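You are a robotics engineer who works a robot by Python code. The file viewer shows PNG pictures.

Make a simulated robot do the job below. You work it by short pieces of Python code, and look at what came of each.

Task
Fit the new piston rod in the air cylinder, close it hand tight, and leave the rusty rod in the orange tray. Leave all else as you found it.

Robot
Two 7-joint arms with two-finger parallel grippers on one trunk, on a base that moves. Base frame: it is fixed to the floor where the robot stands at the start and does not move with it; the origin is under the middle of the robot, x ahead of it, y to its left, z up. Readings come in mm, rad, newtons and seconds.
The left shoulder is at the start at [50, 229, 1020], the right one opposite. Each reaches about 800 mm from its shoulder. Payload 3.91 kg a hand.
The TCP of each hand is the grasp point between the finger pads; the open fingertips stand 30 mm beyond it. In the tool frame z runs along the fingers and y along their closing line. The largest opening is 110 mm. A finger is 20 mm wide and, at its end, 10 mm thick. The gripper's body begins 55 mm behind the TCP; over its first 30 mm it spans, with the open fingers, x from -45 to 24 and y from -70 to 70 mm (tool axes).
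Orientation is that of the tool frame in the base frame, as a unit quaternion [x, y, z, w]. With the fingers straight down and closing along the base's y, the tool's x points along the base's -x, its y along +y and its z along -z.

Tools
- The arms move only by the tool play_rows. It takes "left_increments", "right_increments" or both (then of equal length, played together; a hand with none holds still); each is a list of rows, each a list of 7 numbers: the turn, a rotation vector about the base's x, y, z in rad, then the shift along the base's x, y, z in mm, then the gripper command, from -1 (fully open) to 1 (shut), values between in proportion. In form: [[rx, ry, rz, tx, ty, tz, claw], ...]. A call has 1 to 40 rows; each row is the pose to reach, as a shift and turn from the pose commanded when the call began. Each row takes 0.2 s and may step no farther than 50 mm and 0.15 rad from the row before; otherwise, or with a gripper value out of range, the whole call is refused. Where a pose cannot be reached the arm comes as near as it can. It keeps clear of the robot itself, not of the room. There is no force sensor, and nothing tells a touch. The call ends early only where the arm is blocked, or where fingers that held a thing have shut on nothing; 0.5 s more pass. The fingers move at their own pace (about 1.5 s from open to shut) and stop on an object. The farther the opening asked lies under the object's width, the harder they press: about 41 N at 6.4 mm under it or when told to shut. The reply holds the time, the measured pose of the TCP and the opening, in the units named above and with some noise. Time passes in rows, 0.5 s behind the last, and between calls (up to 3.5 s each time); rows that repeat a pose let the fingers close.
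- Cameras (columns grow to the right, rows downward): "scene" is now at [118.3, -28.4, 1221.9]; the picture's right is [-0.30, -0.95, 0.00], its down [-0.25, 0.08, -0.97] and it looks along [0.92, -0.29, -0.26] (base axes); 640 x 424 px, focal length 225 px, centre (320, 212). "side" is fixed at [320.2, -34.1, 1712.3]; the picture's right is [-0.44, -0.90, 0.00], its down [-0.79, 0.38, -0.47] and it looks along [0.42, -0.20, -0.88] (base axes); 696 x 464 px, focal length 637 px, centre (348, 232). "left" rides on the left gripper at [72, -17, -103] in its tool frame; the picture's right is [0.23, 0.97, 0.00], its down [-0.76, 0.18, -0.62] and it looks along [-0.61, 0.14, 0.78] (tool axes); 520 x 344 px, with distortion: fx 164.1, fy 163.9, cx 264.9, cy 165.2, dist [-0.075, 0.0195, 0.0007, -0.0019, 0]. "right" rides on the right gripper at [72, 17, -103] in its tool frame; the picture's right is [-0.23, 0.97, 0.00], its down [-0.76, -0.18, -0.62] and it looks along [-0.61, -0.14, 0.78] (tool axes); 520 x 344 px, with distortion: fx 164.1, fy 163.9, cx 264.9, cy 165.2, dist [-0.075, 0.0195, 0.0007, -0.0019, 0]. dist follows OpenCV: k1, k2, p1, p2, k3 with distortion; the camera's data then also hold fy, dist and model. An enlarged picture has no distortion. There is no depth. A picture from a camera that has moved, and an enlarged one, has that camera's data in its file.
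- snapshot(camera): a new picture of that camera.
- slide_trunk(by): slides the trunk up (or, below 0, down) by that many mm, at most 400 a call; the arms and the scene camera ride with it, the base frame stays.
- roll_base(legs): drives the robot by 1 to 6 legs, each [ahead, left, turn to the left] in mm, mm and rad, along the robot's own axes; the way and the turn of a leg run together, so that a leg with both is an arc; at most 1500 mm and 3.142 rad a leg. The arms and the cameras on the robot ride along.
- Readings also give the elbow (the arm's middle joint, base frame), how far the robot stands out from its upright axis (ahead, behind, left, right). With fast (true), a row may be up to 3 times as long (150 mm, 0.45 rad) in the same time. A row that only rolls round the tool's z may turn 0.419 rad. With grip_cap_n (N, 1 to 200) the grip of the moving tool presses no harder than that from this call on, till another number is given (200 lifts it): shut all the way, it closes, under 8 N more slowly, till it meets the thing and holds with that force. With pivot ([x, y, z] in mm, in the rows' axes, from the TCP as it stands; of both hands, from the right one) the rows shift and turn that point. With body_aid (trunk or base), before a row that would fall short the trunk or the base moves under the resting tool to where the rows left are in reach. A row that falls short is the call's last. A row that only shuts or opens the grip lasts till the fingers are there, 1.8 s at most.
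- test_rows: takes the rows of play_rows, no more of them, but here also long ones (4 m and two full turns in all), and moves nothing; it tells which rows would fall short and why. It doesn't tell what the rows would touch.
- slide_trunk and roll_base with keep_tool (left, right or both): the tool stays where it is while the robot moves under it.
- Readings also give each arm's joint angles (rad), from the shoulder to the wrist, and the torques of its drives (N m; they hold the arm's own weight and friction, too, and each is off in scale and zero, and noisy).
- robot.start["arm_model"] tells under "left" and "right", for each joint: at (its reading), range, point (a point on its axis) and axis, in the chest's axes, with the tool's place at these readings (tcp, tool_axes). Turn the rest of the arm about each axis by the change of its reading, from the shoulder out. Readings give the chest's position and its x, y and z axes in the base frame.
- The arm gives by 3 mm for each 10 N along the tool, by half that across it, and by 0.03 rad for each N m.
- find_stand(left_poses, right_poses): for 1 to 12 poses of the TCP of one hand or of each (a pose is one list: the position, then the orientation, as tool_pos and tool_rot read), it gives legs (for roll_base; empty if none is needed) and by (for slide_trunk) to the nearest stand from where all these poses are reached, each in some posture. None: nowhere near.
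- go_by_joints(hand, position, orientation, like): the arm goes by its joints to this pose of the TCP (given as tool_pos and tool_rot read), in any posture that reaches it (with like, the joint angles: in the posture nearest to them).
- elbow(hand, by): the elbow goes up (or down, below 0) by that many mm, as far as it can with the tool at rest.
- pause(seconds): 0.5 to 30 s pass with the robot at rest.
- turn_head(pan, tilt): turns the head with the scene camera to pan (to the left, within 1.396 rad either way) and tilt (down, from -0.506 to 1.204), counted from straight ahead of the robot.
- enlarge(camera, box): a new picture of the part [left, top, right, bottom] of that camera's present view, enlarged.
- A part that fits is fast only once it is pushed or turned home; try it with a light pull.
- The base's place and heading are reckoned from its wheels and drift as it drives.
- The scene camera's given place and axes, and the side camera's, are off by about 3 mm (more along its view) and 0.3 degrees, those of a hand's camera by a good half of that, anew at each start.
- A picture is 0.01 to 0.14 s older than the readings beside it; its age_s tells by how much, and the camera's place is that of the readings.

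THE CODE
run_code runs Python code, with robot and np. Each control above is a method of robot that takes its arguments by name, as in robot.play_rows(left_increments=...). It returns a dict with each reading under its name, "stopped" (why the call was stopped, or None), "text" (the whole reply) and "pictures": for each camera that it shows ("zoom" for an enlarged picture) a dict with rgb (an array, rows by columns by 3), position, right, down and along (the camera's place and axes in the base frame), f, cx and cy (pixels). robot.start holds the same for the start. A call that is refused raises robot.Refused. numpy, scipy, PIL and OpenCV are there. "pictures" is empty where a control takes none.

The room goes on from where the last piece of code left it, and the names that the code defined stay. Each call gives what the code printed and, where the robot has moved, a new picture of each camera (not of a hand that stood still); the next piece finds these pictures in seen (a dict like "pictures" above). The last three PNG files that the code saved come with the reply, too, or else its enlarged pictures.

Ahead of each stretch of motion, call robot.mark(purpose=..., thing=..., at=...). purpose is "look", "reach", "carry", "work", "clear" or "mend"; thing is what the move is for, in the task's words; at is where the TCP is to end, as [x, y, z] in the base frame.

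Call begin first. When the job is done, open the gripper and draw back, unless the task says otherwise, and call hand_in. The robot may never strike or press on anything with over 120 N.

Request:
begin()

```text
The code runs in /workdir/runs/start0.
time: 0.0
left_tool_pos: [452.0, 22.5, 1012.9]
left_tool_rot: [0.0, 1.0, -0.001, 0.001]
left_grip_width: 110.2
left_joint angles: [1.843, 0.246, -1.353, 1.426, -1.34, 1.883, -1.895]
left_joint torques: [13.89, 0.97, 5.81, -1.35, -0.02, -0.04, 0.07]
left_elbow: [343.6, 284.1, 1104.0]
right_tool_pos: [349.0, -330.6, 1090.0]
right_tool_rot: [0.001, 1.0, 0.0, 0.0]
right_grip_width: 110.1
right_joint angles: [-0.117, 2.224, 0.571, 1.808, -0.831, 1.749, -2.601]
right_joint torques: [5.44, 7.97, 4.98, -4.34, -0.07, 0.06, -0.01]
right_elbow: [87.9, -465.8, 1212.3]
trunk travel left (down, up): [-240.0, 263.0]
robot x, y, heading: [1.4, 1.3, -0.001]
stands out: [497.0, 295.0, 351.0, 543.0]
chest position: [-0.7, -0.7, 1019.8]
chest axes: [[1.0, 0.0, 0.0], [0.0, 1.0, 0.0], [0.0, 0.0, 1.0]]
head pan, tilt: [-0.309, 0.264]
at 0 s; pictures: scene, right, left, side
```

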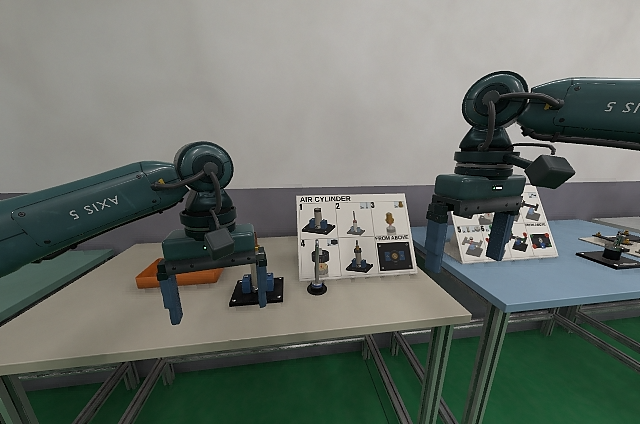

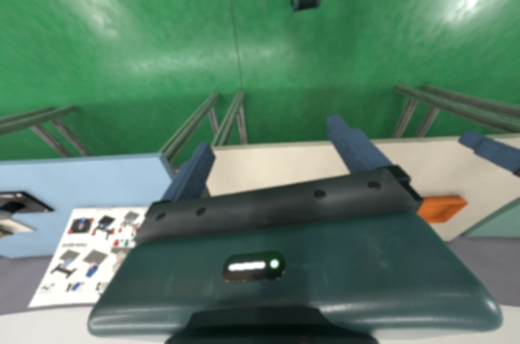

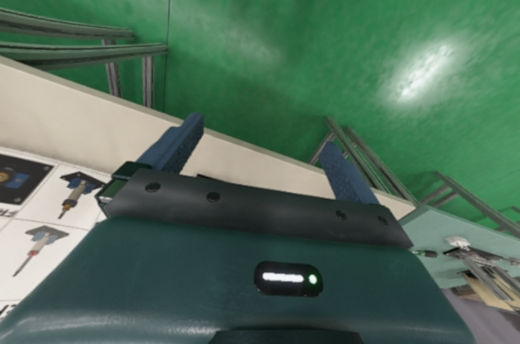

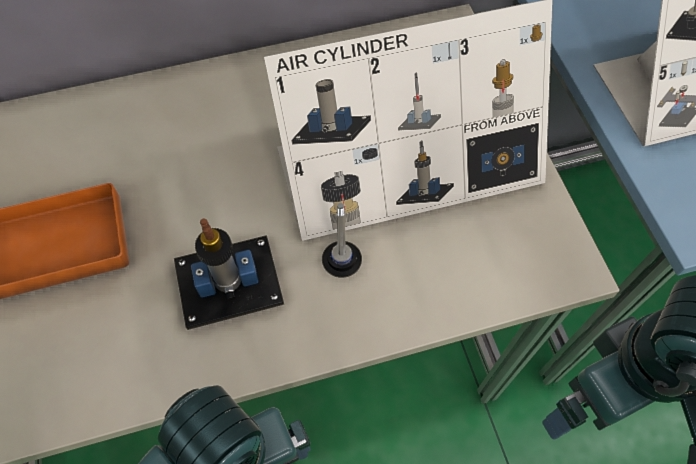

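```python
from PIL import Image
def sv(p,n):
    Image.fromarray(p['rgb']).save(n)
z=robot.enlarge(camera='side',box=[260,0,560,240]); sv(z['pictures']['zoom'],'a.png')
z=robot.enlarge(camera='side',box=[160,200,300,340]); sv(z['pictures']['zoom'],'b.png')
z=robot.enlarge(camera='side',box=[290,180,400,290]); sv(z['pictures']['zoom'],'c.png')
print(z['text']); print({k:v for k,v in z['pictures']['zoom'].items() if k!='rgb'})
print(robot.start.keys()); print(robot.start['arm_model'])
```

```text
4.22 times; it has an f, cx and cy of its own
{'position': array([ 320.2,  -34.1, 1712.3]), 'right': array([-0.4352, -0.9003,  0.    ]), 'down': array([-0.7943,  0.3839, -0.4709]), 'along': array([ 0.4239, -0.2049, -0.8822]), 'f': 2688.7, 'cx': 360.7, 'cy': 219.3, 'age_s': 0.121}
dict_keys(['stopped', 'text', 'time', 'left_tool_pos', 'left_tool_rot', 'left_grip_width', 'left_joint angles', 'left_joint torques', 'left_elbow', 'right_tool_pos', 'right_tool_rot', 'right_grip_width', 'right_joint angles', 'right_joint torques', 'right_elbow', 'trunk travel left (down, up)', 'robot x, y, heading', 'stands out', 'chest position', 'chest axes', 'head pan, tilt', 'pictures', 'arm_model'])
{'left': {'at': [1.84272, 0.24539, -1.35211, 1.42628, -1.33989, 1.88286, -1.89473], 'range': [[-1.15192, 2.96706], [-0.40143, 2.56563], [-2.56563, 2.56563], [0.03491, 2.51327], [-2.86234, 2.86234], [-2.00713, 2.00713], [-3.00197, 3.00197]], 'point': [[50.0, 164.6, 0.0], [50.0, 229.0, 0.0], [136.9, 251.6, 24.2], [343.1, 285.4, 86.2], [390.2, 206.3, 120.1], [451.9, 22.3, 182.8], [452.0, 22.3, 127.8]], 'axis': [[0.0, -1.0, 0.0], [-0.2685, 0.0, 0.9633], [-0.9344, -0.2429, -0.2605], [0.3129, -0.2105, -0.9262], [-0.3029, 0.9021, -0.3073], [0.9479, 0.3185, 0.0008], [-0.0009, 0.0, 1.0]], 'slides': [False, False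, False, False, False, False, False], 'tcp': [452.1, 22.3, -7.2], 'tool_axes': [[-1.0, -0.0002, -0.0009], [-0.0002, 1.0, 0.0], [0.0009, 0.0, -1.0]]}, 'right': {'at': [-0.11659, 2.22355, 0.57142, 1.80886, -0.83025, 1.74865, -2.60089], 'range': [[-1.15192, 2.96706], [-0.40143, 2.56563], [-2.56563, 2.56563], [0.03491, 2.51327], [-2.86234, 2.86234], [-2.00713, 2.00713], [-3.00197, 3.00197]], 'point': [[50.0, -164.6, 0.0], [50.0, -229.0, 0.0], [56.6, -302.9, 56.1], [89.6, -468.7, 193.6], [176.1, -434.0, 223.9], [348.3, -330.6, 260.1], [348.3, -330.6, 205.1]], 'axis': [[0.0, -1.0, 0.0], [-0.9932, 0.0, 0.1163], [0.0706, -0.7944, 0.6033], [-0.4595, 0.5109, 0.7265], [0.8437, 0.5066, 0.1774], [-0.5148, 0.8573, 0.0002], [0.0003, 0.0004, -1.0]], 'slides': [False, False, False, False, False, False, False], 'tcp': [348.3, -330.5, 70.1], 'tool_axes': [[-1.0, -0.0001, -0.0003], [-0.0001, 1.0, 0.0004], [0.0003, 0.0004, -1.0]]}}
at 0 s; pictures: a.png, b.png, c.png
```

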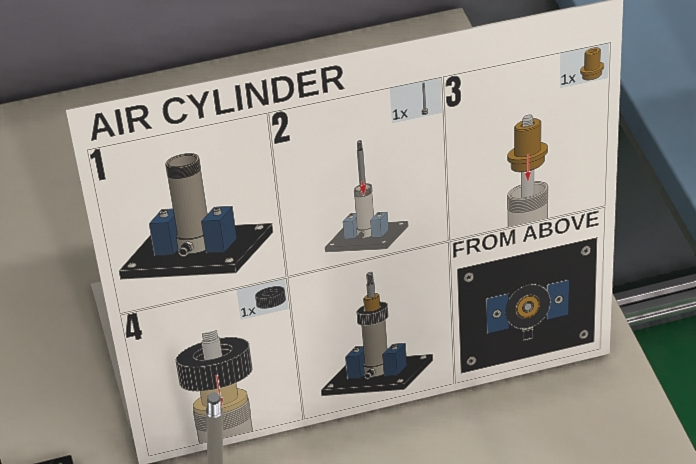

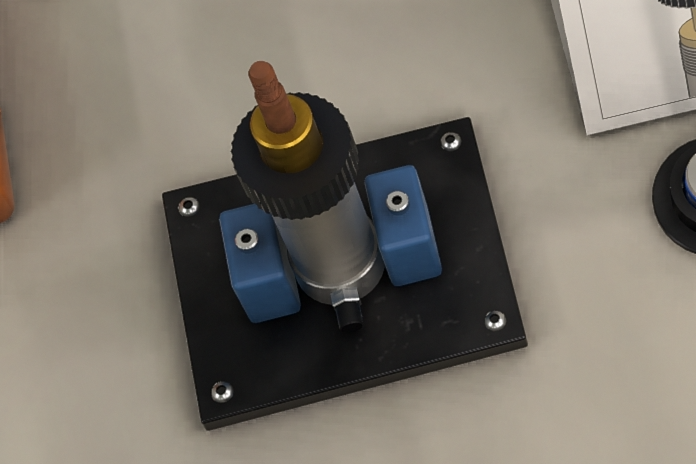

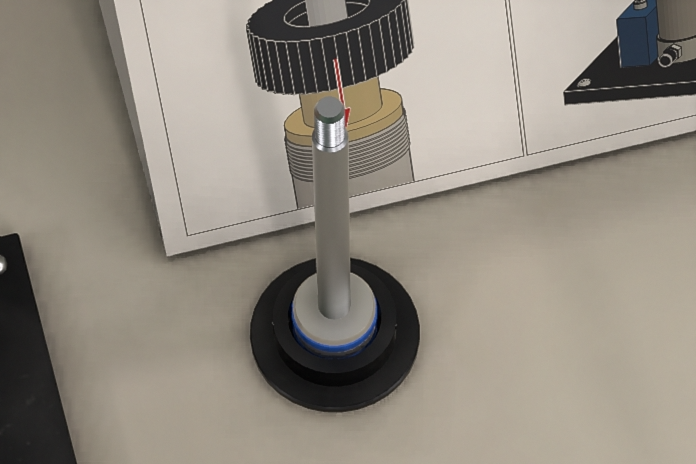

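```python
z=robot.enlarge(camera='side',box=[450,20,560,125]); sv(z['pictures']['zoom'],'a.png')
z=robot.enlarge(camera='side',box=[365,35,470,140]); sv(z['pictures']['zoom'],'b.png')
z=robot.enlarge(camera='side',box=[375,120,550,220]); sv(z['pictures']['zoom'],'c.png')
```

```text
at 0 s; pictures: a.png, b.png, c.png
```

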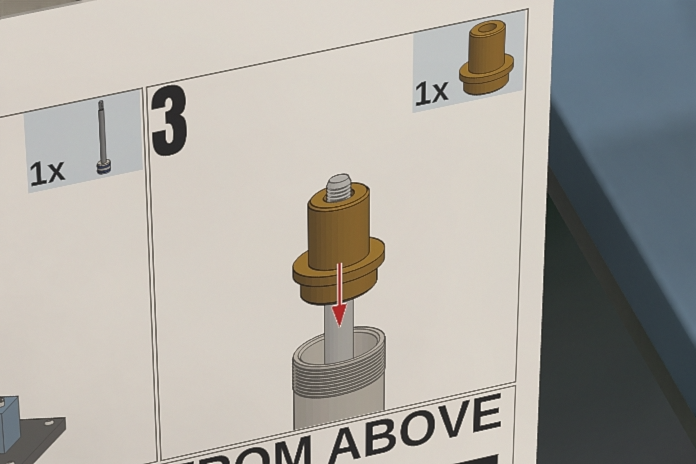

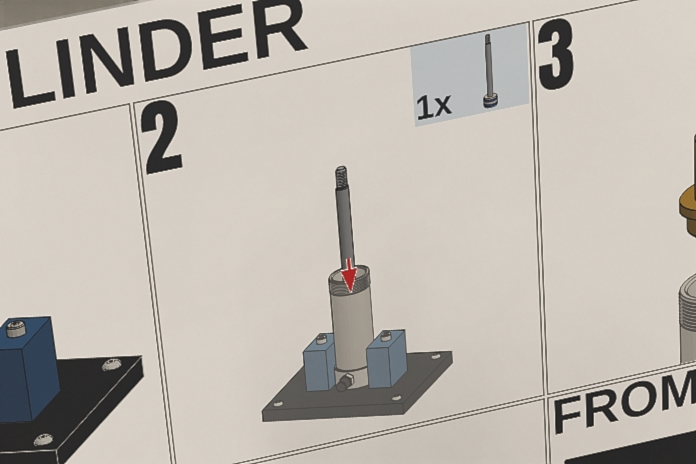

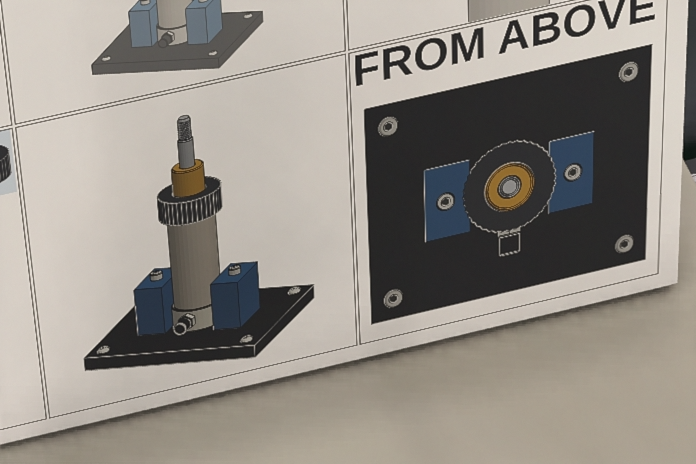

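```python
z=robot.enlarge(camera='scene',box=[210,225,340,315]); sv(z['pictures']['zoom'],'a.png'); S1=z['pictures']['zoom']
z=robot.enlarge(camera='scene',box=[290,185,425,290]); sv(z['pictures']['zoom'],'b.png')
z=robot.enlarge(camera='scene',box=[100,200,300,340]); sv(z['pictures']['zoom'],'c.png')
```

```text
at 0 s; pictures: a.png, b.png, c.png
```

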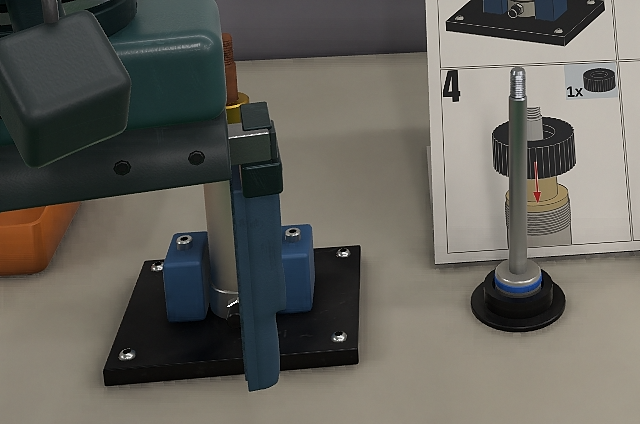

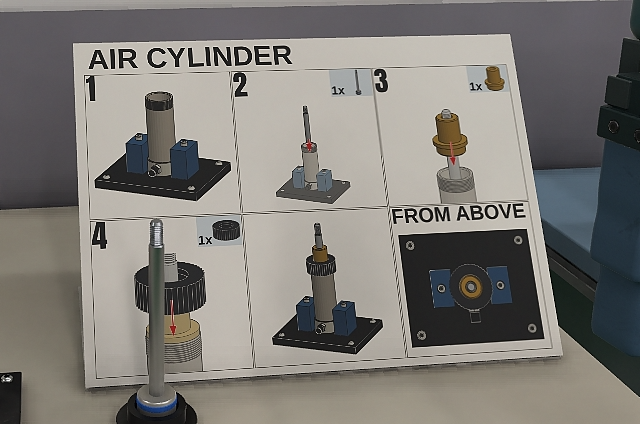

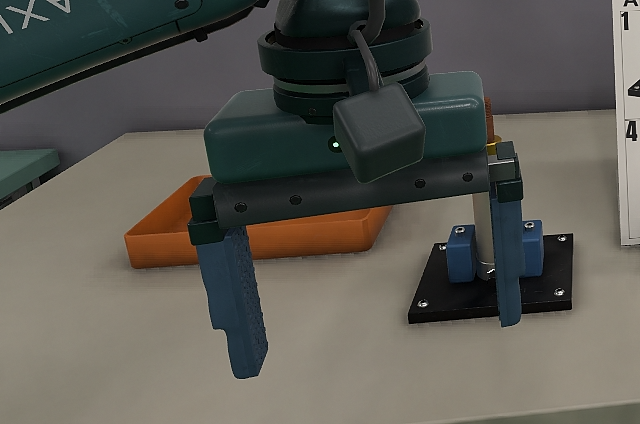

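```python
import cv2
from scipy.spatial.transform import Rotation as Rot
def ray(p,u,v):
    if 'dist' in p and p.get('dist') is not None:
        K=np.array([[p['f'],0,p['cx']],[0,p.get('fy',p['f']),p['cy']],[0,0,1.]])
        x,y=cv2.undistortPointsIter(np.array([[[u,v]]],float),K,np.array(p['dist'],float),None,None,(3,100,1e-9))[0,0]
    else:
        x,y=(u-p['cx'])/p['f'],(v-p['cy'])/p['f']
    d=x*np.array(p['right'])+y*np.array(p['down'])+np.array(p['along'])
    return np.array(p['position'],float),d/np.linalg.norm(d)
def tri(*obs):
    A=np.zeros((3,3));b=np.zeros(3);rs=[]
    for p,u,v in obs:
        o,d=ray(p,u,v);M=np.eye(3)-np.outer(d,d);A+=M;b+=M@o;rs.append((o,M))
    X=np.linalg.solve(A,b)
    return X,[round(float(np.linalg.norm(M@(X-o))),1) for o,M in rs]
def onz(p,u,v,z):
    o,d=ray(p,u,v);return o+d*(z-o[2])/d[2]
def proj(p,X):
    X=np.atleast_2d(np.array(X,float))-np.array(p['position'])
    c=np.stack([X@np.array(p['right']),X@np.array(p['down']),X@np.array(p['along'])],1)
    if 'dist' in p and p.get('dist') is not None:
        K=np.array([[p['f'],0,p['cx']],[0,p.get('fy',p['f']),p['cy']],[0,0,1.]])
        return cv2.projectPoints(c,np.zeros(3),np.zeros(3),K,np.array(p['dist'],float))[0][:,0]
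    return np.stack([p['cx']+p['f']*c[:,0]/c[:,2],p['cy']+p['f']*c[:,1]/c[:,2]],1)
def zoom(cam,box,n=None):
    p=robot.enlarge(camera=cam,box=[float(b) for b in box])['pictures']['zoom']
    if n: sv(p,n)
    return p
np.set_printoptions(precision=2,suppress=True,linewidth=160)
B=zoom('side',[160,200,300,340]);C=zoom('side',[290,180,400,290])
print({k:v for k,v in S1.items() if k!='rgb'})
print('rod top',tri((S1,517.5,70),(C,329,109)))
print('screw FL',tri((S1,126.5,353),(B,221.5,390)))
print('screw FR',tri((S1,339,335),(B,494.5,318)))
print('screw BR',tri((S1,343,252),(B,450,139)))
print('screw BL',tri((S1,157,265.5),(B,188,205)))
print('blk L',tri((S1,184,238),(B,246,238)))
print('blk R',tri((S1,292.5,231),(B,397,200)))
print('rusty top',tri((S1,226,35),(B,261,70)))
print('piston top',tri((S1,518,272),(C,334,303)))
print('stand',tri((S1,518,302),(C,335,333)))
print('plate FL',tri((S1,104,373),(B,202,421)),'bottom',tri((S1,105,385),(B,207,431)))
print('plate FR',tri((S1,359,350),(B,527,337)),'bottom',tri((S1,359,363),(B,527,347)))
```

```text
{'position': array([ 118.3,  -28.4, 1221.9]), 'right': array([-0.3 , -0.95,  0.  ]), 'down': array([-0.25,  0.08, -0.97]), 'along': array([ 0.92, -0.29, -0.26]), 'f': 1061.1, 'cx': 532.0, 'cy': -61.2, 'age_s': 0.104}
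rod top (array([ 719.91, -213.45,  965.98]), [2.3, 2.3])
screw FL (array([724.  ,  33.4 , 810.88]), [3.4, 3.4])
screw FR (array([703.51, -91.62, 809.94]), [2.8, 2.8])
screw BR (array([ 798.27, -107.73,  809.99]), [3.2, 3.2])
screw BL (array([818.55,  17.35, 811.16]), [3.7, 3.7])
blk L (array([765.75,  -3.65, 858.64]), [3.1, 3.1])
blk R (array([754.68, -70.89, 857.77]), [3.0, 3.0])
rusty top (array([759.91, -38.33, 995.17]), [2.1, 2.1])
piston top (array([ 722.67, -214.6 ,  818.9 ]), [2.8, 2.8])
stand (array([ 720.94, -213.99,  797.05]), [2.8, 2.8])
plate FL (array([716.21,  46.4 , 805.38]), [3.2, 3.2]) bottom (array([713.51,  46.39, 798.96]), [3.1, 3.1])
plate FR (array([ 689.91, -101.78,  806.3 ]), [2.7, 2.7]) bottom (array([ 688.72, -100.86,  797.96]), [2.4, 2.4])
at 0 s; pictures: 011_zoom.png, 012_zoom.png
```

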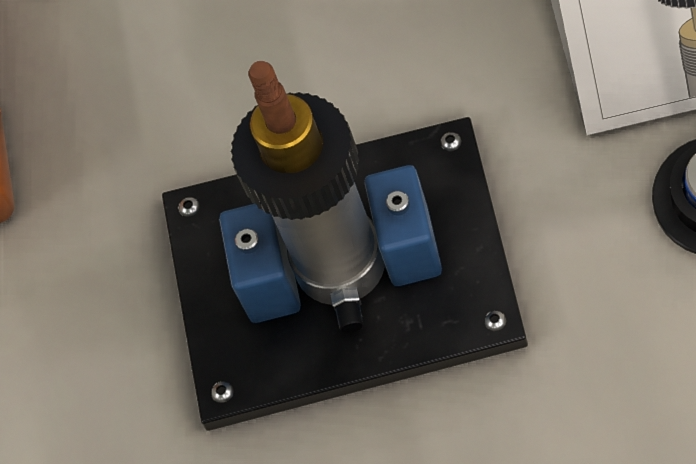

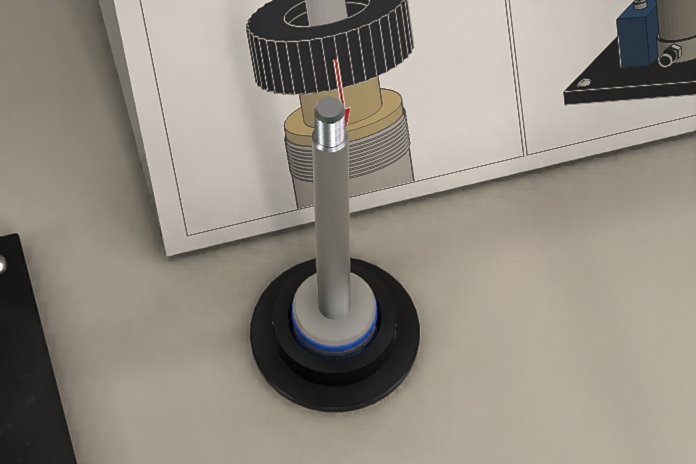

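```python
SD=robot.start['pictures']['side']; SC=robot.start['pictures']['scene']
print('edge',onz(SD,0,463,797),onz(SD,618,294,797),onz(SC,0,366,797),onz(SC,471,315,797))
T=zoom('side',[0,170,190,310],'a.png')
T2=zoom('scene',[120,235,240,305],'b.png')
for uv in [(115,183),(130,263),(0,207),(0,291)]: print('tray rim',onz(SD,*uv,827))
for uv in [(302,240),(546,183)]: print('card bottom',onz(SD,*uv,800))
print('card top',tri((SD,265,57),(SC,296,195)),tri((SD,551,0),(SC,403,194)))
AM=robot.start['arm_model']
def fk(side,q,allp=False):
    m=AM[side];R=np.eye(3);t=np.zeros(3);pts=[];axs=[]
    for i in range(7):
        p=np.array(m['point'][i]);a=np.array(m['axis'][i]);a=a/np.linalg.norm(a)
        pts.append(R@p+t);axs.append(R@a)
        Ri=Rot.from_rotvec(a*(q[i]-m['at'][i])).as_matrix()
        t=R@(p-Ri@p)+t;R=R@Ri
    P=R@np.array(m['tcp'])+t;Rt=R@np.array(m['tool_axes']).T
    return (P,Rt,np.array(pts),np.array(axs)) if allp else (P,Rt)
for s in ['left','right']:
    p=np.array(AM[s]['point']);print(np.linalg.norm(p[3]-p[1]),np.linalg.norm(p[5]-p[3]),np.linalg.norm(p[5]-p[1]))
print({k:v for k,v in robot.start['pictures']['left'].items() if k!='rgb'})
```

```text
edge [645.03 336.04 797.  ] [ 480.27 -575.51  797.  ] [664.02 485.59 797.  ] [ 482.57 -570.83  797.  ]
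tray rim [994.17  64.99 827.  ]
tray rim [842.63  84.92 827.  ]
tray rim [1030.16  244.26  827.  ]
tray rim [882.47 273.98 827.  ]
card bottom [ 777.67 -172.89  800.  ]
card bottom [ 697.38 -588.47  800.  ]
card top (array([ 919.13, -195.8 , 1067.29]), [3.7, 3.7]) (array([ 848.47, -608.63, 1060.58]), [4.3, 4.3])
310.6750875110523 300.65031182421876 487.50829736528584
310.65287701870716 300.6984369763169 408.6042828948321
{'position': array([ 379.2,    4.4, 1116.2]), 'right': array([-0.23,  0.97, -0.  ]), 'down': array([0.76, 0.18, 0.62]), 'along': array([ 0.61,  0.14, -0.78]), 'f': 164.1, 'cx': 264.9, 'cy': 165.2, 'fy': 163.9, 'dist': array([-0.07,  0.02,  0.  , -0.  ,  0.  ]), 'model': 'radial', 'age_s': 0.128}
at 0 s; pictures: a.png, b.png
```

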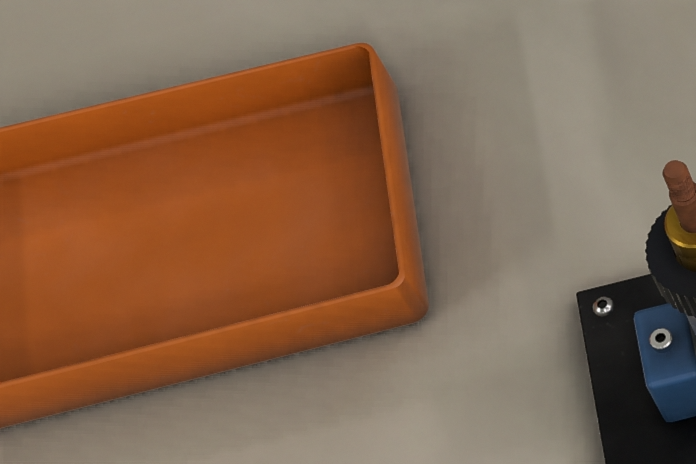

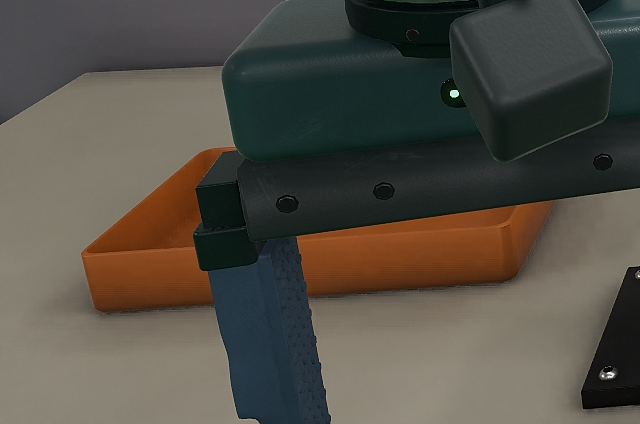

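```python
def circ(c,r,n=90):
    a=np.linspace(0,2*np.pi,n,endpoint=False)
    return np.array(c,float)+r*np.stack([np.cos(a),np.sin(a),0*a],1)
def draw(p,items,name,s=2,crop=None):
    im=cv2.resize(p['rgb'],None,fx=s,fy=s,interpolation=cv2.INTER_CUBIC).copy()
    cols=[(0,255,0),(255,0,0),(0,255,255),(255,0,255),(255,255,0),(0,128,255)]
    for i,X in enumerate(items):
        for u,v in proj(p,X):
            cv2.circle(im,(int(round((u+.5)*s-.5)),int(round((v+.5)*s-.5))),1,cols[i%6],-1)
    if crop: im=im[crop[1]*s:crop[3]*s,crop[0]*s:crop[2]*s]
    Image.fromarray(im).save(name)
ax=(onz(B,246,238,858)+onz(B,397,200,858))/2;print(ax, onz(B,261,70,995))
N=zoom('side',[165,205,281,283])
x,y=ax[:2]
draw(N,[circ([x,y,995],5),circ([x,y,960],12),circ([x,y,936],25.5),circ([x,y,918],25.5)],'a.png')
x,y,_=onz(C,329,109,966)
draw(C,[circ([x,y,966],5),circ([x,y,819],15.5),circ([x,y,800],31)],'b.png')
print(onz(robot.start['pictures']['right'],305,8,80))
print('tray',tri((T2,505,222),(T,401,280)),tri((T2,515,279),(T,425,318)))
print(onz(T2,83,254,830),onz(T2,205,149,830))
```

```text
[760.31 -40.3  858.  ] [759.99 -40.43 995.  ]
[188.95 -80.71  80.  ]
tray (array([854.62,  95.27, 839.67]), [3.9, 3.9]) (array([854.73,  95.25, 799.65]), [2.7, 2.7])
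[909.78 339.28 830.  ] [1047.59  318.35  830.  ]
at 0 s; pictures: a.png, b.png
```

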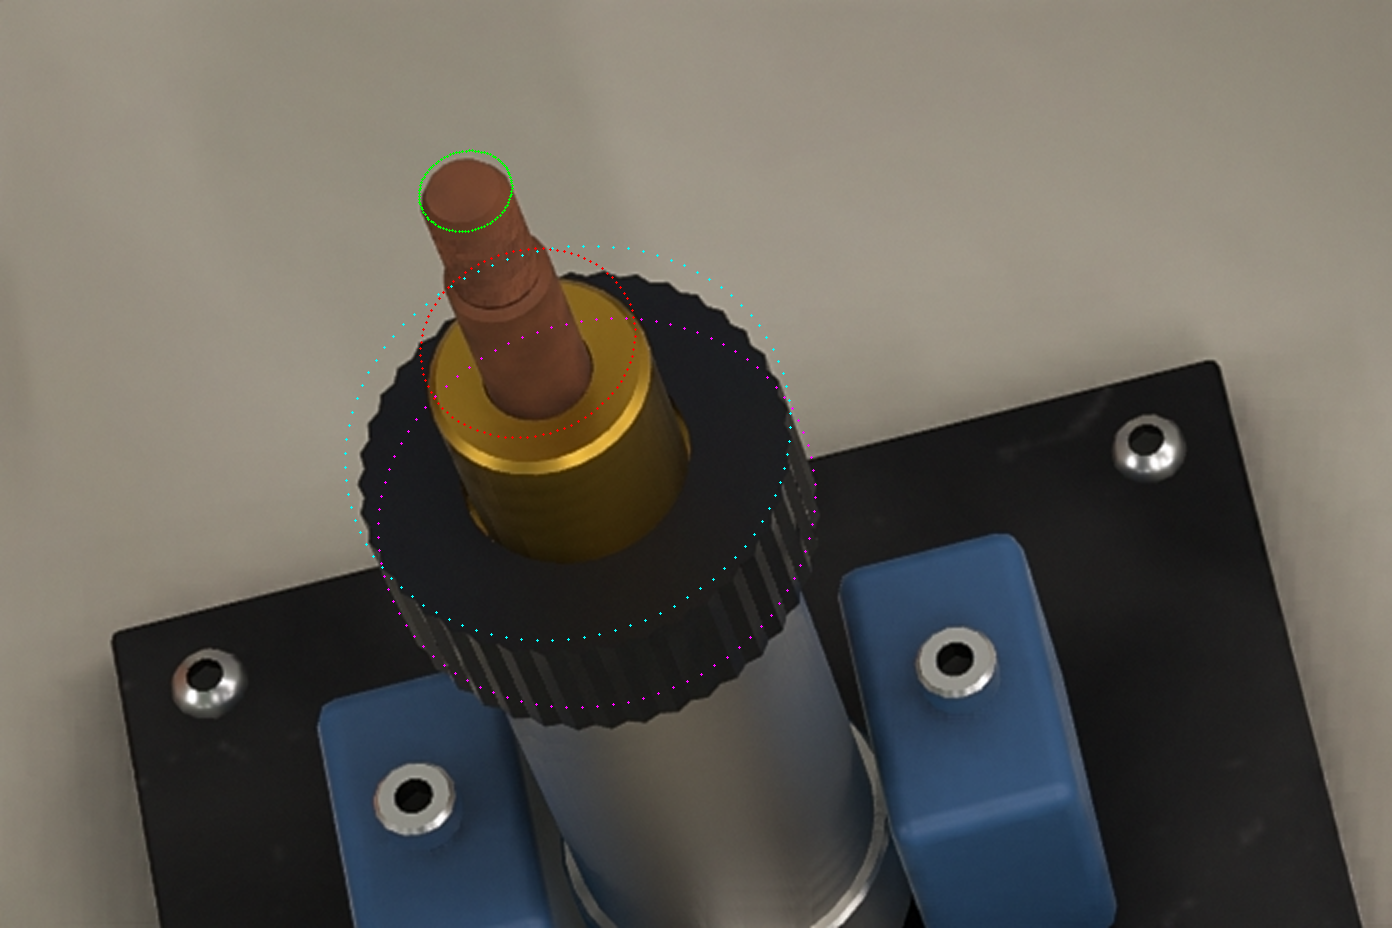

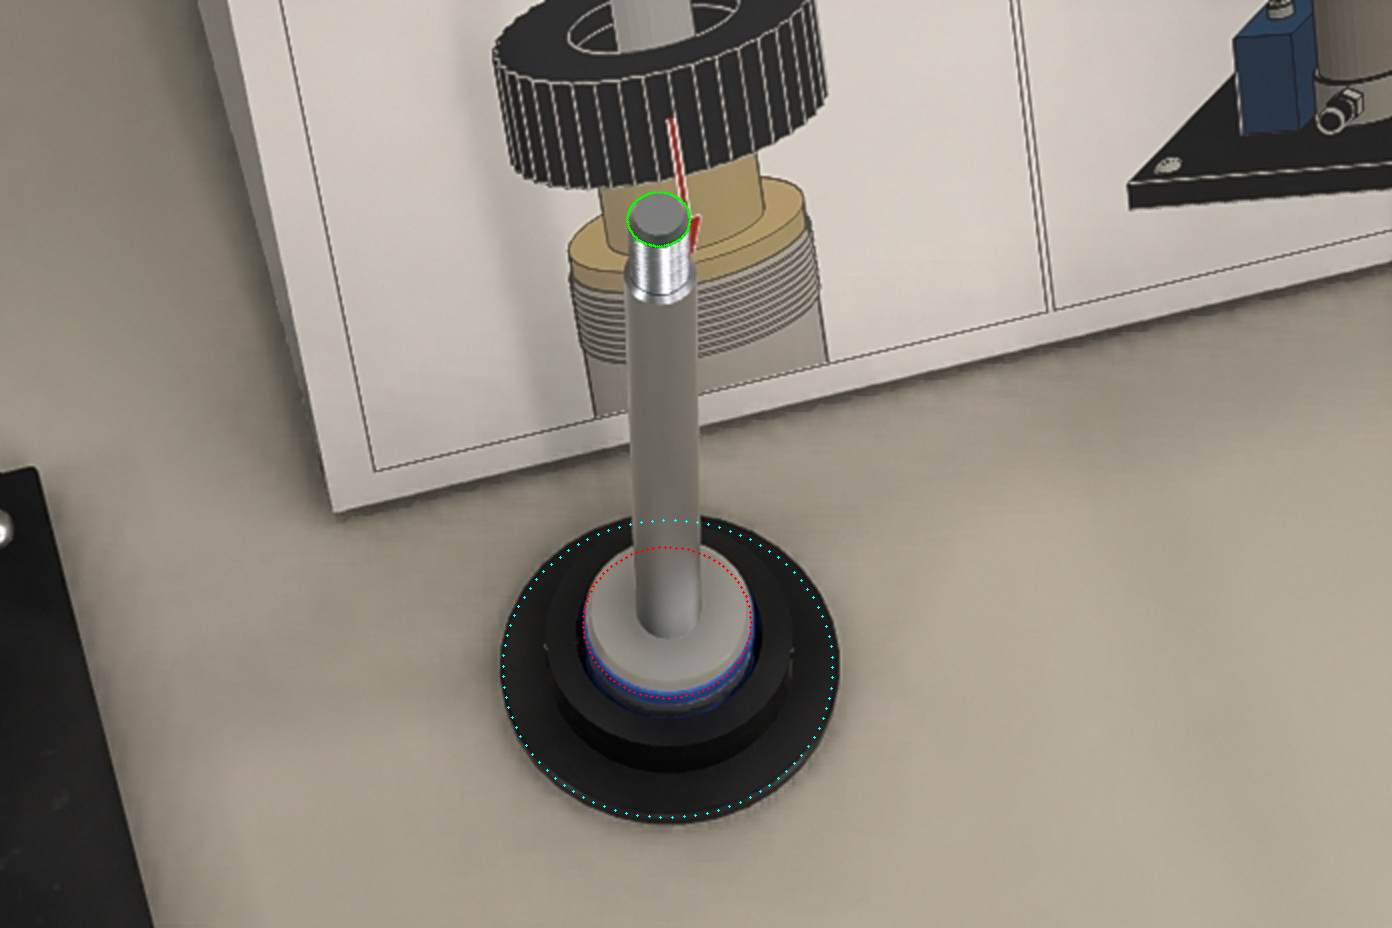

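```python
robot.mark(purpose='reach',thing='cap nut of the air cylinder',at=[787,2,1113])
r=robot.slide_trunk(by=100);print(r['stopped'])
r=robot.roll_base(legs=[[335,-20,0]]);print(r['stopped'])
r=robot.turn_head(pan=-0.03,tilt=0.85);print(r['text'])
```

```text
None
None
time: 5.7
left_tool_pos: [790.6, 0.1, 1111.8]
left_tool_rot: [0.002, 1.0, 0.0, 0.0]
left_grip_width: 110.2
left_joint angles: [1.843, 0.244, -1.353, 1.426, -1.339, 1.883, -1.895]
left_joint torques: [13.87, 0.88, 5.75, -1.4, -0.01, -0.04, 0.09]
left_elbow: [682.2, 262.5, 1205.1]
right_tool_pos: [684.1, -352.2, 1189.6]
right_tool_rot: [0.002, 1.0, 0.001, -0.001]
right_grip_width: 110.1
right_joint angles: [-0.115, 2.225, 0.571, 1.808, -0.829, 1.749, -2.602]
right_joint torques: [5.4, 8.13, 4.96, -4.22, -0.06, 0.05, -0.01]
right_elbow: [425.3, -490.3, 1309.4]
trunk travel left (down, up): [-339.0, 164.0]
robot x, y, heading: [341.7, -24.1, -0.003]
stands out: [497.0, 295.0, 350.0, 543.0]
chest position: [338.1, -22.5, 1120.0]
chest axes: [[1.0, -0.0049, 0.0], [0.0049, 1.0, 0.0], [0.0, 0.0, 1.0]]
head pan, tilt: [-0.03, 0.848]
at 6 s; pictures: scene, right, left, side
```

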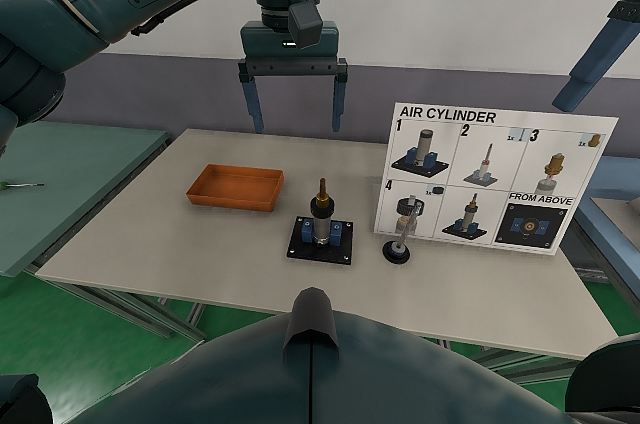

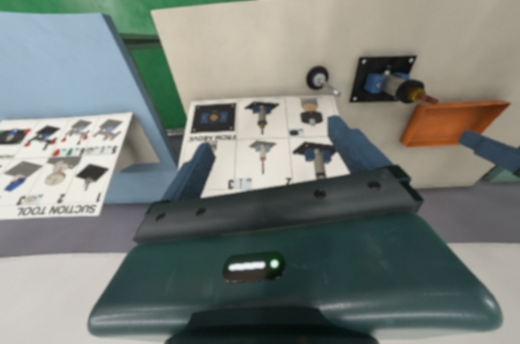

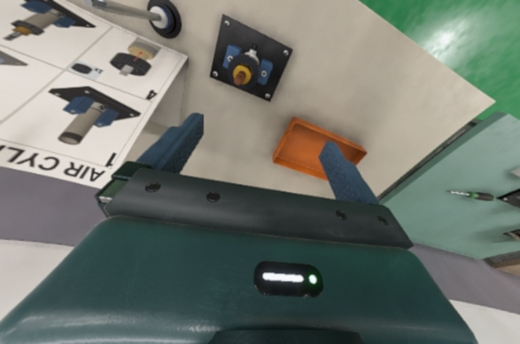

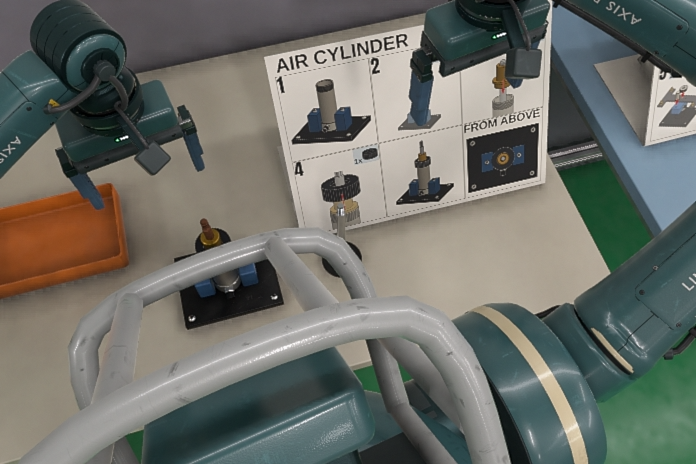

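```python
for i in range(4):
    s=robot.snapshot(camera='left');p=s['pictures']['left'];print(list(s.keys()) if i==0 else '',p['position'],p['along']*100)
def zat(cam,X,half,n=None,asp=None):
    p=robot.snapshot(camera=cam)['pictures'][cam]
    H,W=p['rgb'].shape[:2]
    u,v=proj(p,X)[0];hw=half*W/H
    u=min(max(u,hw),W-hw);v=min(max(v,half),H-half)
    return zoom(cam,[u-hw,v-half,u+hw,v+half],n)
L1=zat('left',[760,-38,880],50,'a.png')
R1=zat('right',[760,-38,900],36,'b.png')
S2=zat('scene',[760,-38,890],48,'c.png')
for p in (L1,R1,S2): print({k:v for k,v in p.items() if k!='rgb'})
```

```text
['stopped', 'text', 'taken', 'pictures'] [ 716.4  -17.8 1216. ] [ 60.84  13.86 -78.15]
 [ 716.4  -17.8 1216. ] [ 60.84  13.86 -78.15]
 [ 716.4  -17.8 1216. ] [ 60.84  13.86 -78.15]
 [ 716.4  -17.8 1216. ] [ 60.84  13.86 -78.15]
{'position': array([ 716.4,  -17.8, 1216. ]), 'right': array([-0.22,  0.97, -0.  ]), 'down': array([0.76, 0.17, 0.62]), 'along': array([ 0.61,  0.14, -0.78]), 'f': 516.5, 'cx': 313.8, 'cy': 505.8, 'age_s': 0.125}
{'position': array([ 612.2, -336.6, 1293.3]), 'right': array([0.23, 0.97, 0.  ]), 'down': array([ 0.76, -0.18,  0.62]), 'along': array([ 0.61, -0.14, -0.78]), 'f': 690.9, 'cx': -372.0, 'cy': 536.1, 'age_s': 0.123}
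{'position': array([ 445.5,  -23.8, 1269.7]), 'right': array([-0.03, -1.  ,  0.  ]), 'down': array([-0.75,  0.03, -0.66]), 'along': array([ 0.66, -0.02, -0.75]), 'f': 994.8, 'cx': 313.2, 'cy': 182.4, 'age_s': 0.1}
at 6 s; pictures: a.png, b.png, c.png
```

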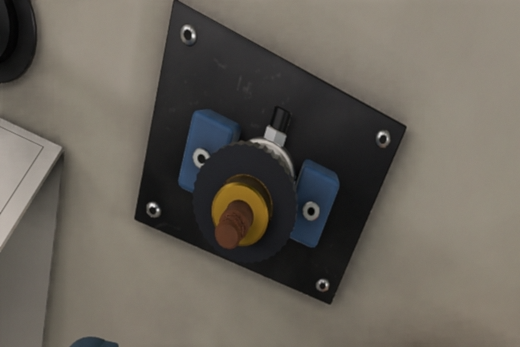

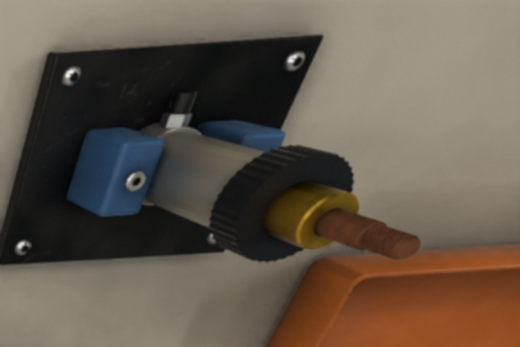

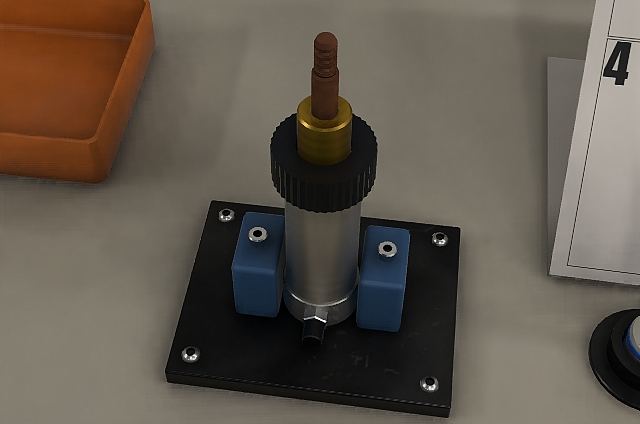

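```python
pts={'FL':((383.5,138.5),(295,61),(190.5,353)),'FR':((188,34.5),(72,76),(429.5,383)),'BR':((152.5,209.5),(23,247),(440,238)),
'blkR':((201,158),(136,181),(387.5,247.5)),'top':((227.5,236),(408,246),(326.5,39)),'bush':((239.5,213),(330,221),(324.5,111))}
for k,(a,b,c) in pts.items():
    print(k,tri((L1,*a),(R1,*b),(S2,*c)),'LR',tri((L1,*a),(R1,*b)),'LS',tri((L1,*a),(S2,*c)))
print('blkL',tri((L1,311,210.5),(S2,257.5,233)),'BL',tri((L1,322.5,285),(S2,226.5,214)))
x,y=onz(L1,239.5,213,955)[:2];print(x,y)
it=[circ([x,y,996],5,20),circ([x,y,954],12.5,40),circ([x,y,931],26,60),circ([x,y,912],26,60)]
draw(L1,it,'a.png');draw(R1,it,'b.png');draw(S2,it,'c.png')
```

```text
FL (array([730.91,  30.97, 810.62]), [2.4, 2.9, 1.2]) LR (array([730.79,  29.32, 813.45]), [2.5, 2.5]) LS (array([728.43,  30.87, 813.59]), [0.7, 0.7])
FR (array([708.55, -94.31, 811.92]), [2.0, 2.9, 1.5]) LR (array([708.81, -95.13, 815.1 ]), [2.1, 2.1]) LS (array([706.7 , -94.05, 812.9 ]), [0.8, 0.8])
BR (array([ 803.26, -111.27,  812.21]), [1.6, 2.1, 1.3]) LR (array([ 802.87, -112.02,  814.64]), [1.6, 1.6]) LS (array([ 801.46, -110.84,  813.53]), [0.9, 0.9])
blkR (array([761.14, -74.31, 858.93]), [2.0, 2.3, 1.1]) LR (array([760.93, -75.15, 860.77]), [2.0, 2.0]) LS (array([758.93, -73.76, 861.14]), [0.7, 0.7])
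top (array([767.43, -40.98, 994.62]), [1.5, 1.3, 0.6]) LR (array([767.3 , -41.29, 994.53]), [1.4, 1.4]) LS (array([765.46, -40.52, 996.72]), [0.2, 0.2])
bush (array([766.81, -40.8 , 953.56]), [2.1, 2.4, 0.9]) LR (array([766.57, -41.61, 954.68]), [2.2, 2.2]) LS (array([764.2 , -40.35, 955.84]), [0.5, 0.5])
blkL (array([770.67,  -6.58, 861.16]), [0.8, 0.8]) BL (array([823.52,  13.9 , 813.61]), [0.9, 0.9])
764.3836235678639 -40.94684975211562
at 6 s; pictures: a.png, b.png, c.png
```

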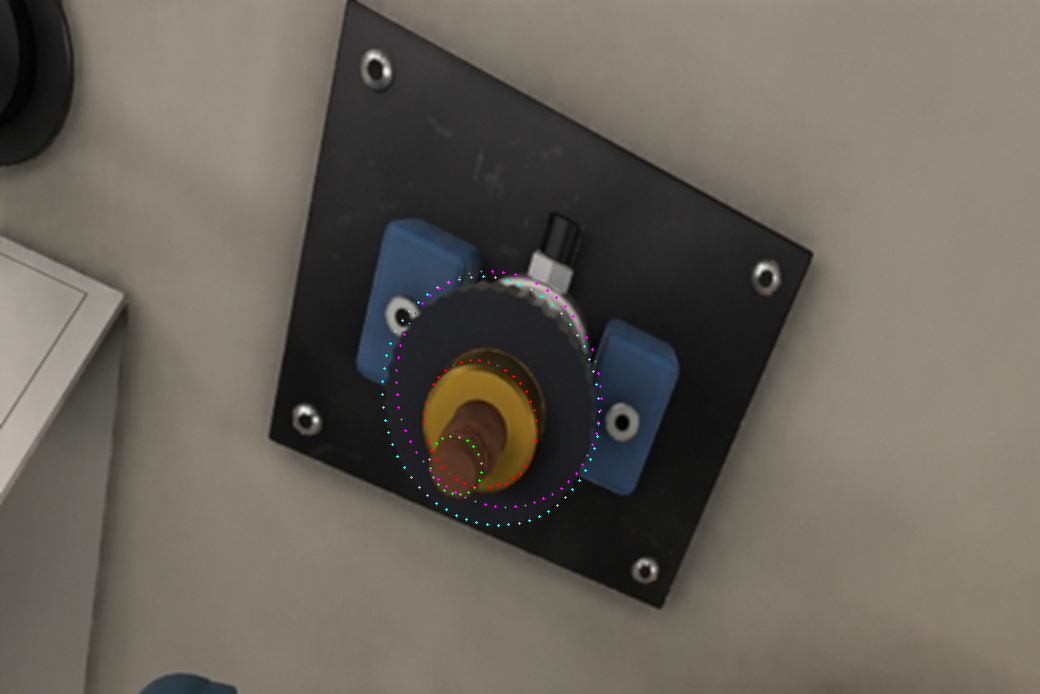

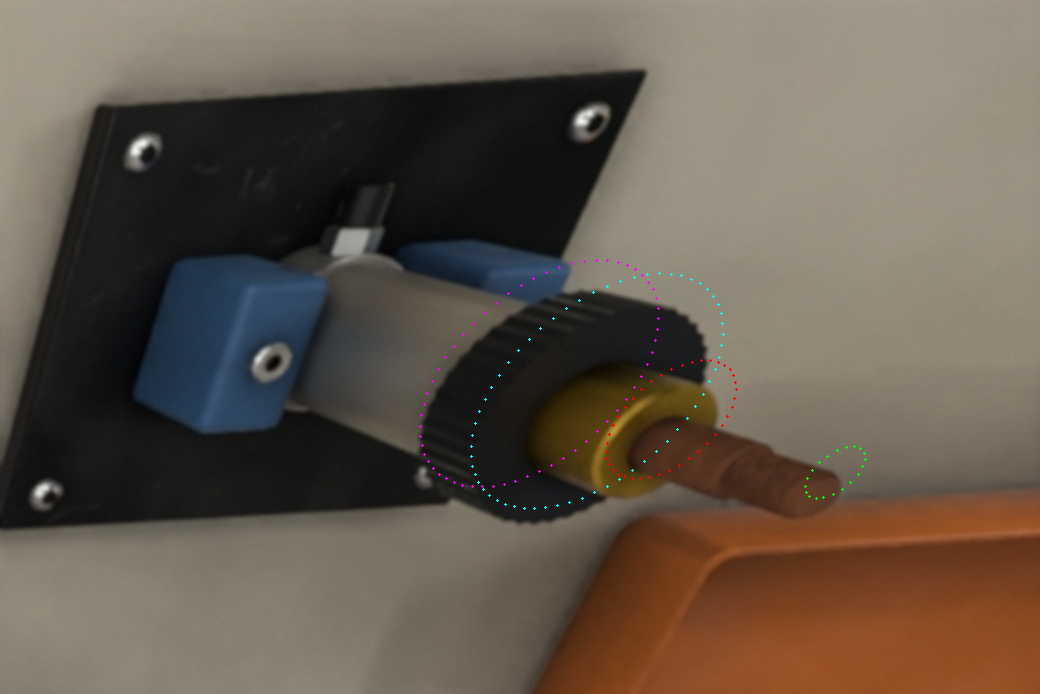

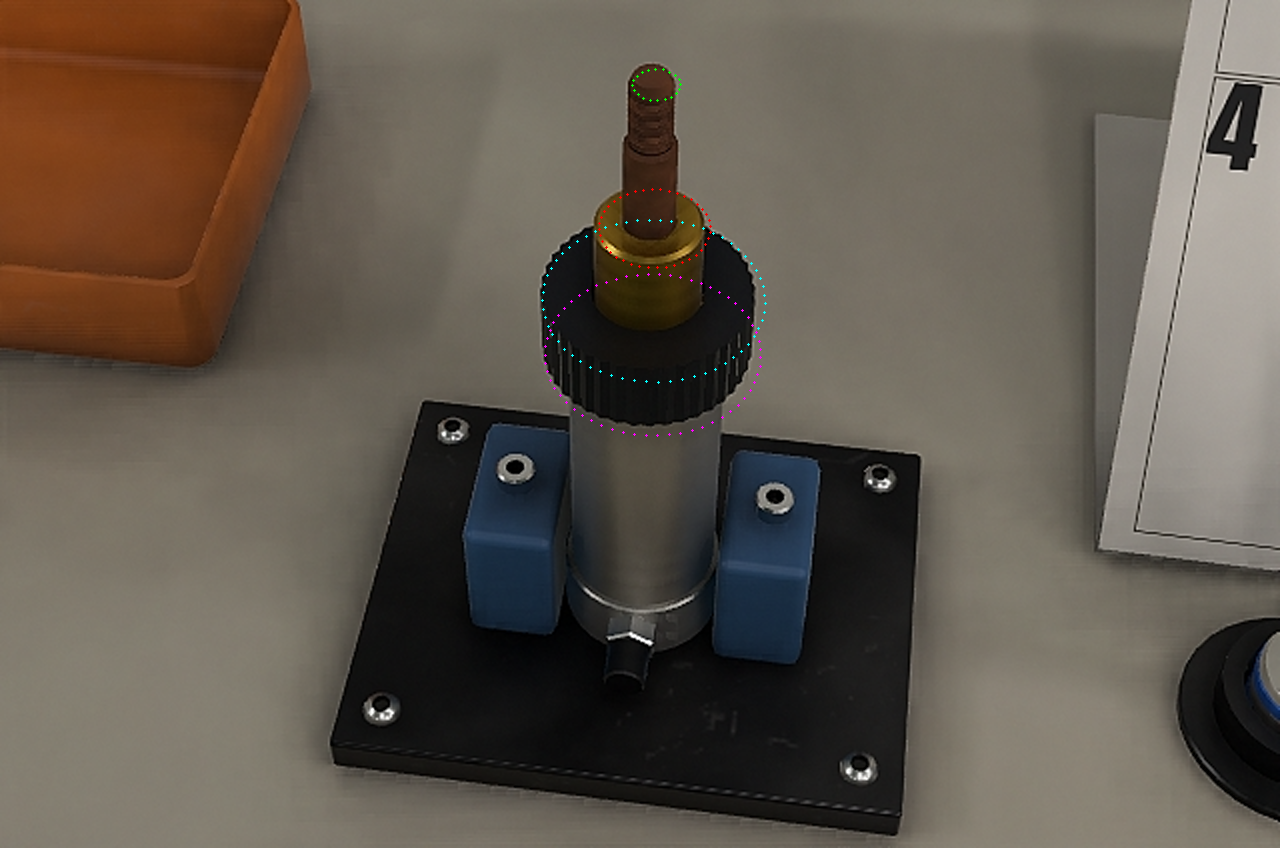

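```python
DOWN=Rot.from_quat([0,1,0,0])
def Rz(a): return Rot.from_rotvec([0,0,a])
def g(w): return float(np.clip(1-w/55,-1,1))
cmd={'left':dict(p=np.array([789.8,0.2,1112.4]),R=Rz(-0.003)*DOWN,g=-1.),'right':dict(p=np.array([684.5,-352.8,1189.9]),R=Rz(-0.003)*DOWN,g=-1.)}
LOG=[]
def torows(h,poses):
    c=cmd[h]
    return [[*map(float,(R*c['R'].inv()).as_rotvec()),*map(float,np.array(p)-c['p']),float(gr)] for p,R,gr in poses]
def rep(r,h):
    c=cmd[h];e=(Rot.from_quat(r[h+'_tool_rot'])*c['R'].inv()).as_rotvec()
    print(h,'t',r['time'],'stop',r['stopped'],'pos',np.array(r[h+'_tool_pos']),'err',np.array(r[h+'_tool_pos'])-c['p'],'roterr mrad',e*1000,'w',r[h+'_grip_width'],'\n   q',np.array(r[h+'_joint angles']),'tq',np.array(r[h+'_joint torques']),'elbow',np.array(r[h+'_elbow']),'chest z',r['chest position'][2])
def play(left=None,right=None,quiet=False,**kw):
    global last
    d={h:list(v) for h,v in (('left',left),('right',right)) if v}
    n=max(len(v) for v in d.values())
    for h in d: d[h]+= [d[h][-1]]*(n-len(d[h]))
    r=robot.play_rows(**{h+'_increments':torows(h,v) for h,v in d.items()},**kw)
    for h,v in d.items():
        p,R,gr=v[-1];cmd[h]=dict(p=np.array(p,float),R=R,g=gr)
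        LOG.append((h,dict(cmd[h]),{k:v for k,v in r.items() if k!='pictures'}))
        if not quiet: rep(r,h)
    if r['stopped']: print('!!!',r['text'])
    last=r
    return r
def test(left=None,right=None):
    d={h:list(v) for h,v in (('left',left),('right',right)) if v}
    n=max(len(v) for v in d.values())
    for h in d: d[h]+= [d[h][-1]]*(n-len(d[h]))
    r=robot.test_rows(**{h+'_increments':torows(h,v) for h,v in d.items()});print(r['text']);return r
def ease(n,k=0.7):
    t=np.arange(1,n+1)/n
    return (1-k)*t+k*(t*t*(3-2*t))
def cur(h): c=cmd[h];return (c['p'].copy(),c['R'],c['g'])
def path(start,wps,v=30,w=0.10,blend=25,n=None):
    # smooth path through waypoints (p,R,g); None keeps the former value
    P=[start]
    for p,R,gr in wps:
        P.append((P[-1][0] if p is None else np.array(p,float),P[-1][1] if R is None else R,P[-1][2] if gr is None else gr))
    L=[max(np.linalg.norm(b[0]-a[0])/v,(b[1]*a[1].inv()).magnitude()/w,1e-3) for a,b in zip(P,P[1:])]
    S=np.r_[0,np.cumsum(L)]
    def at(s):
        s=min(max(s,0),S[-1]);i=min(np.searchsorted(S,s,side='right')-1,len(L)-1);f=(s-S[i])/L[i];a,b=P[i],P[i+1]
        return a[0]+f*(b[0]-a[0]),Rot.from_rotvec(f*(b[1]*a[1].inv()).as_rotvec())*a[1],a[2]+f*(b[2]-a[2])
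    n=n or max(2,int(np.ceil(S[-1])))
    out=[]
    for s in ease(n)*S[-1]:
        hw=min(blend/v,s,S[-1]-s);sm=[at(s+d) for d in np.linspace(-hw,hw,9)]
        out.append((np.mean([x[0] for x in sm],0),Rot.concatenate([x[1] for x in sm]).mean(),at(s)[2]))
    return out
AX=np.array([765.5,-40.7])
Y0=-0.85
ps=path(cur('left'),[([*AX,1030],Rz(Y0)*DOWN,g(72))],w=0.105)
test(left=ps+[([*AX,946],Rz(Y0)*DOWN,g(72))]+[([*AX,946],Rz(Y0+a)*DOWN,g(72)) for a in np.arange(0.4,5.7,0.4)])
robot.mark(purpose='reach',thing='cap nut of the air cylinder',at=[*AX,946])
r=play(left=ps)
L2=zat('left',[*AX,930],55,'a.png')
```

```text
left hand would fall short: row 20, 21, 22, 23, 24 (row 20: joint 7 at its end (1 is at the shoulder); short by 0.0 mm and 1.85 rad; another posture of the arm reaches the last pose; with body_aid the robot looks for a place from which the rows are in reach)
left t 8.0 stop None pos [ 765.3  -41.3 1029.9] err [-0.2 -0.6 -0.1] roterr mrad [ 1.   -2.65 -1.27] w 71.4 
   q [ 1.78  0.19 -1.51  1.55 -1.37  1.68 -2.61] tq [13.44  1.08  6.2  -1.49 -0.03 -0.03  0.14] elbow [ 687.5  248.6 1185.3] chest z 1119.9
at 8 s; pictures: scene, left, side, a.png
```

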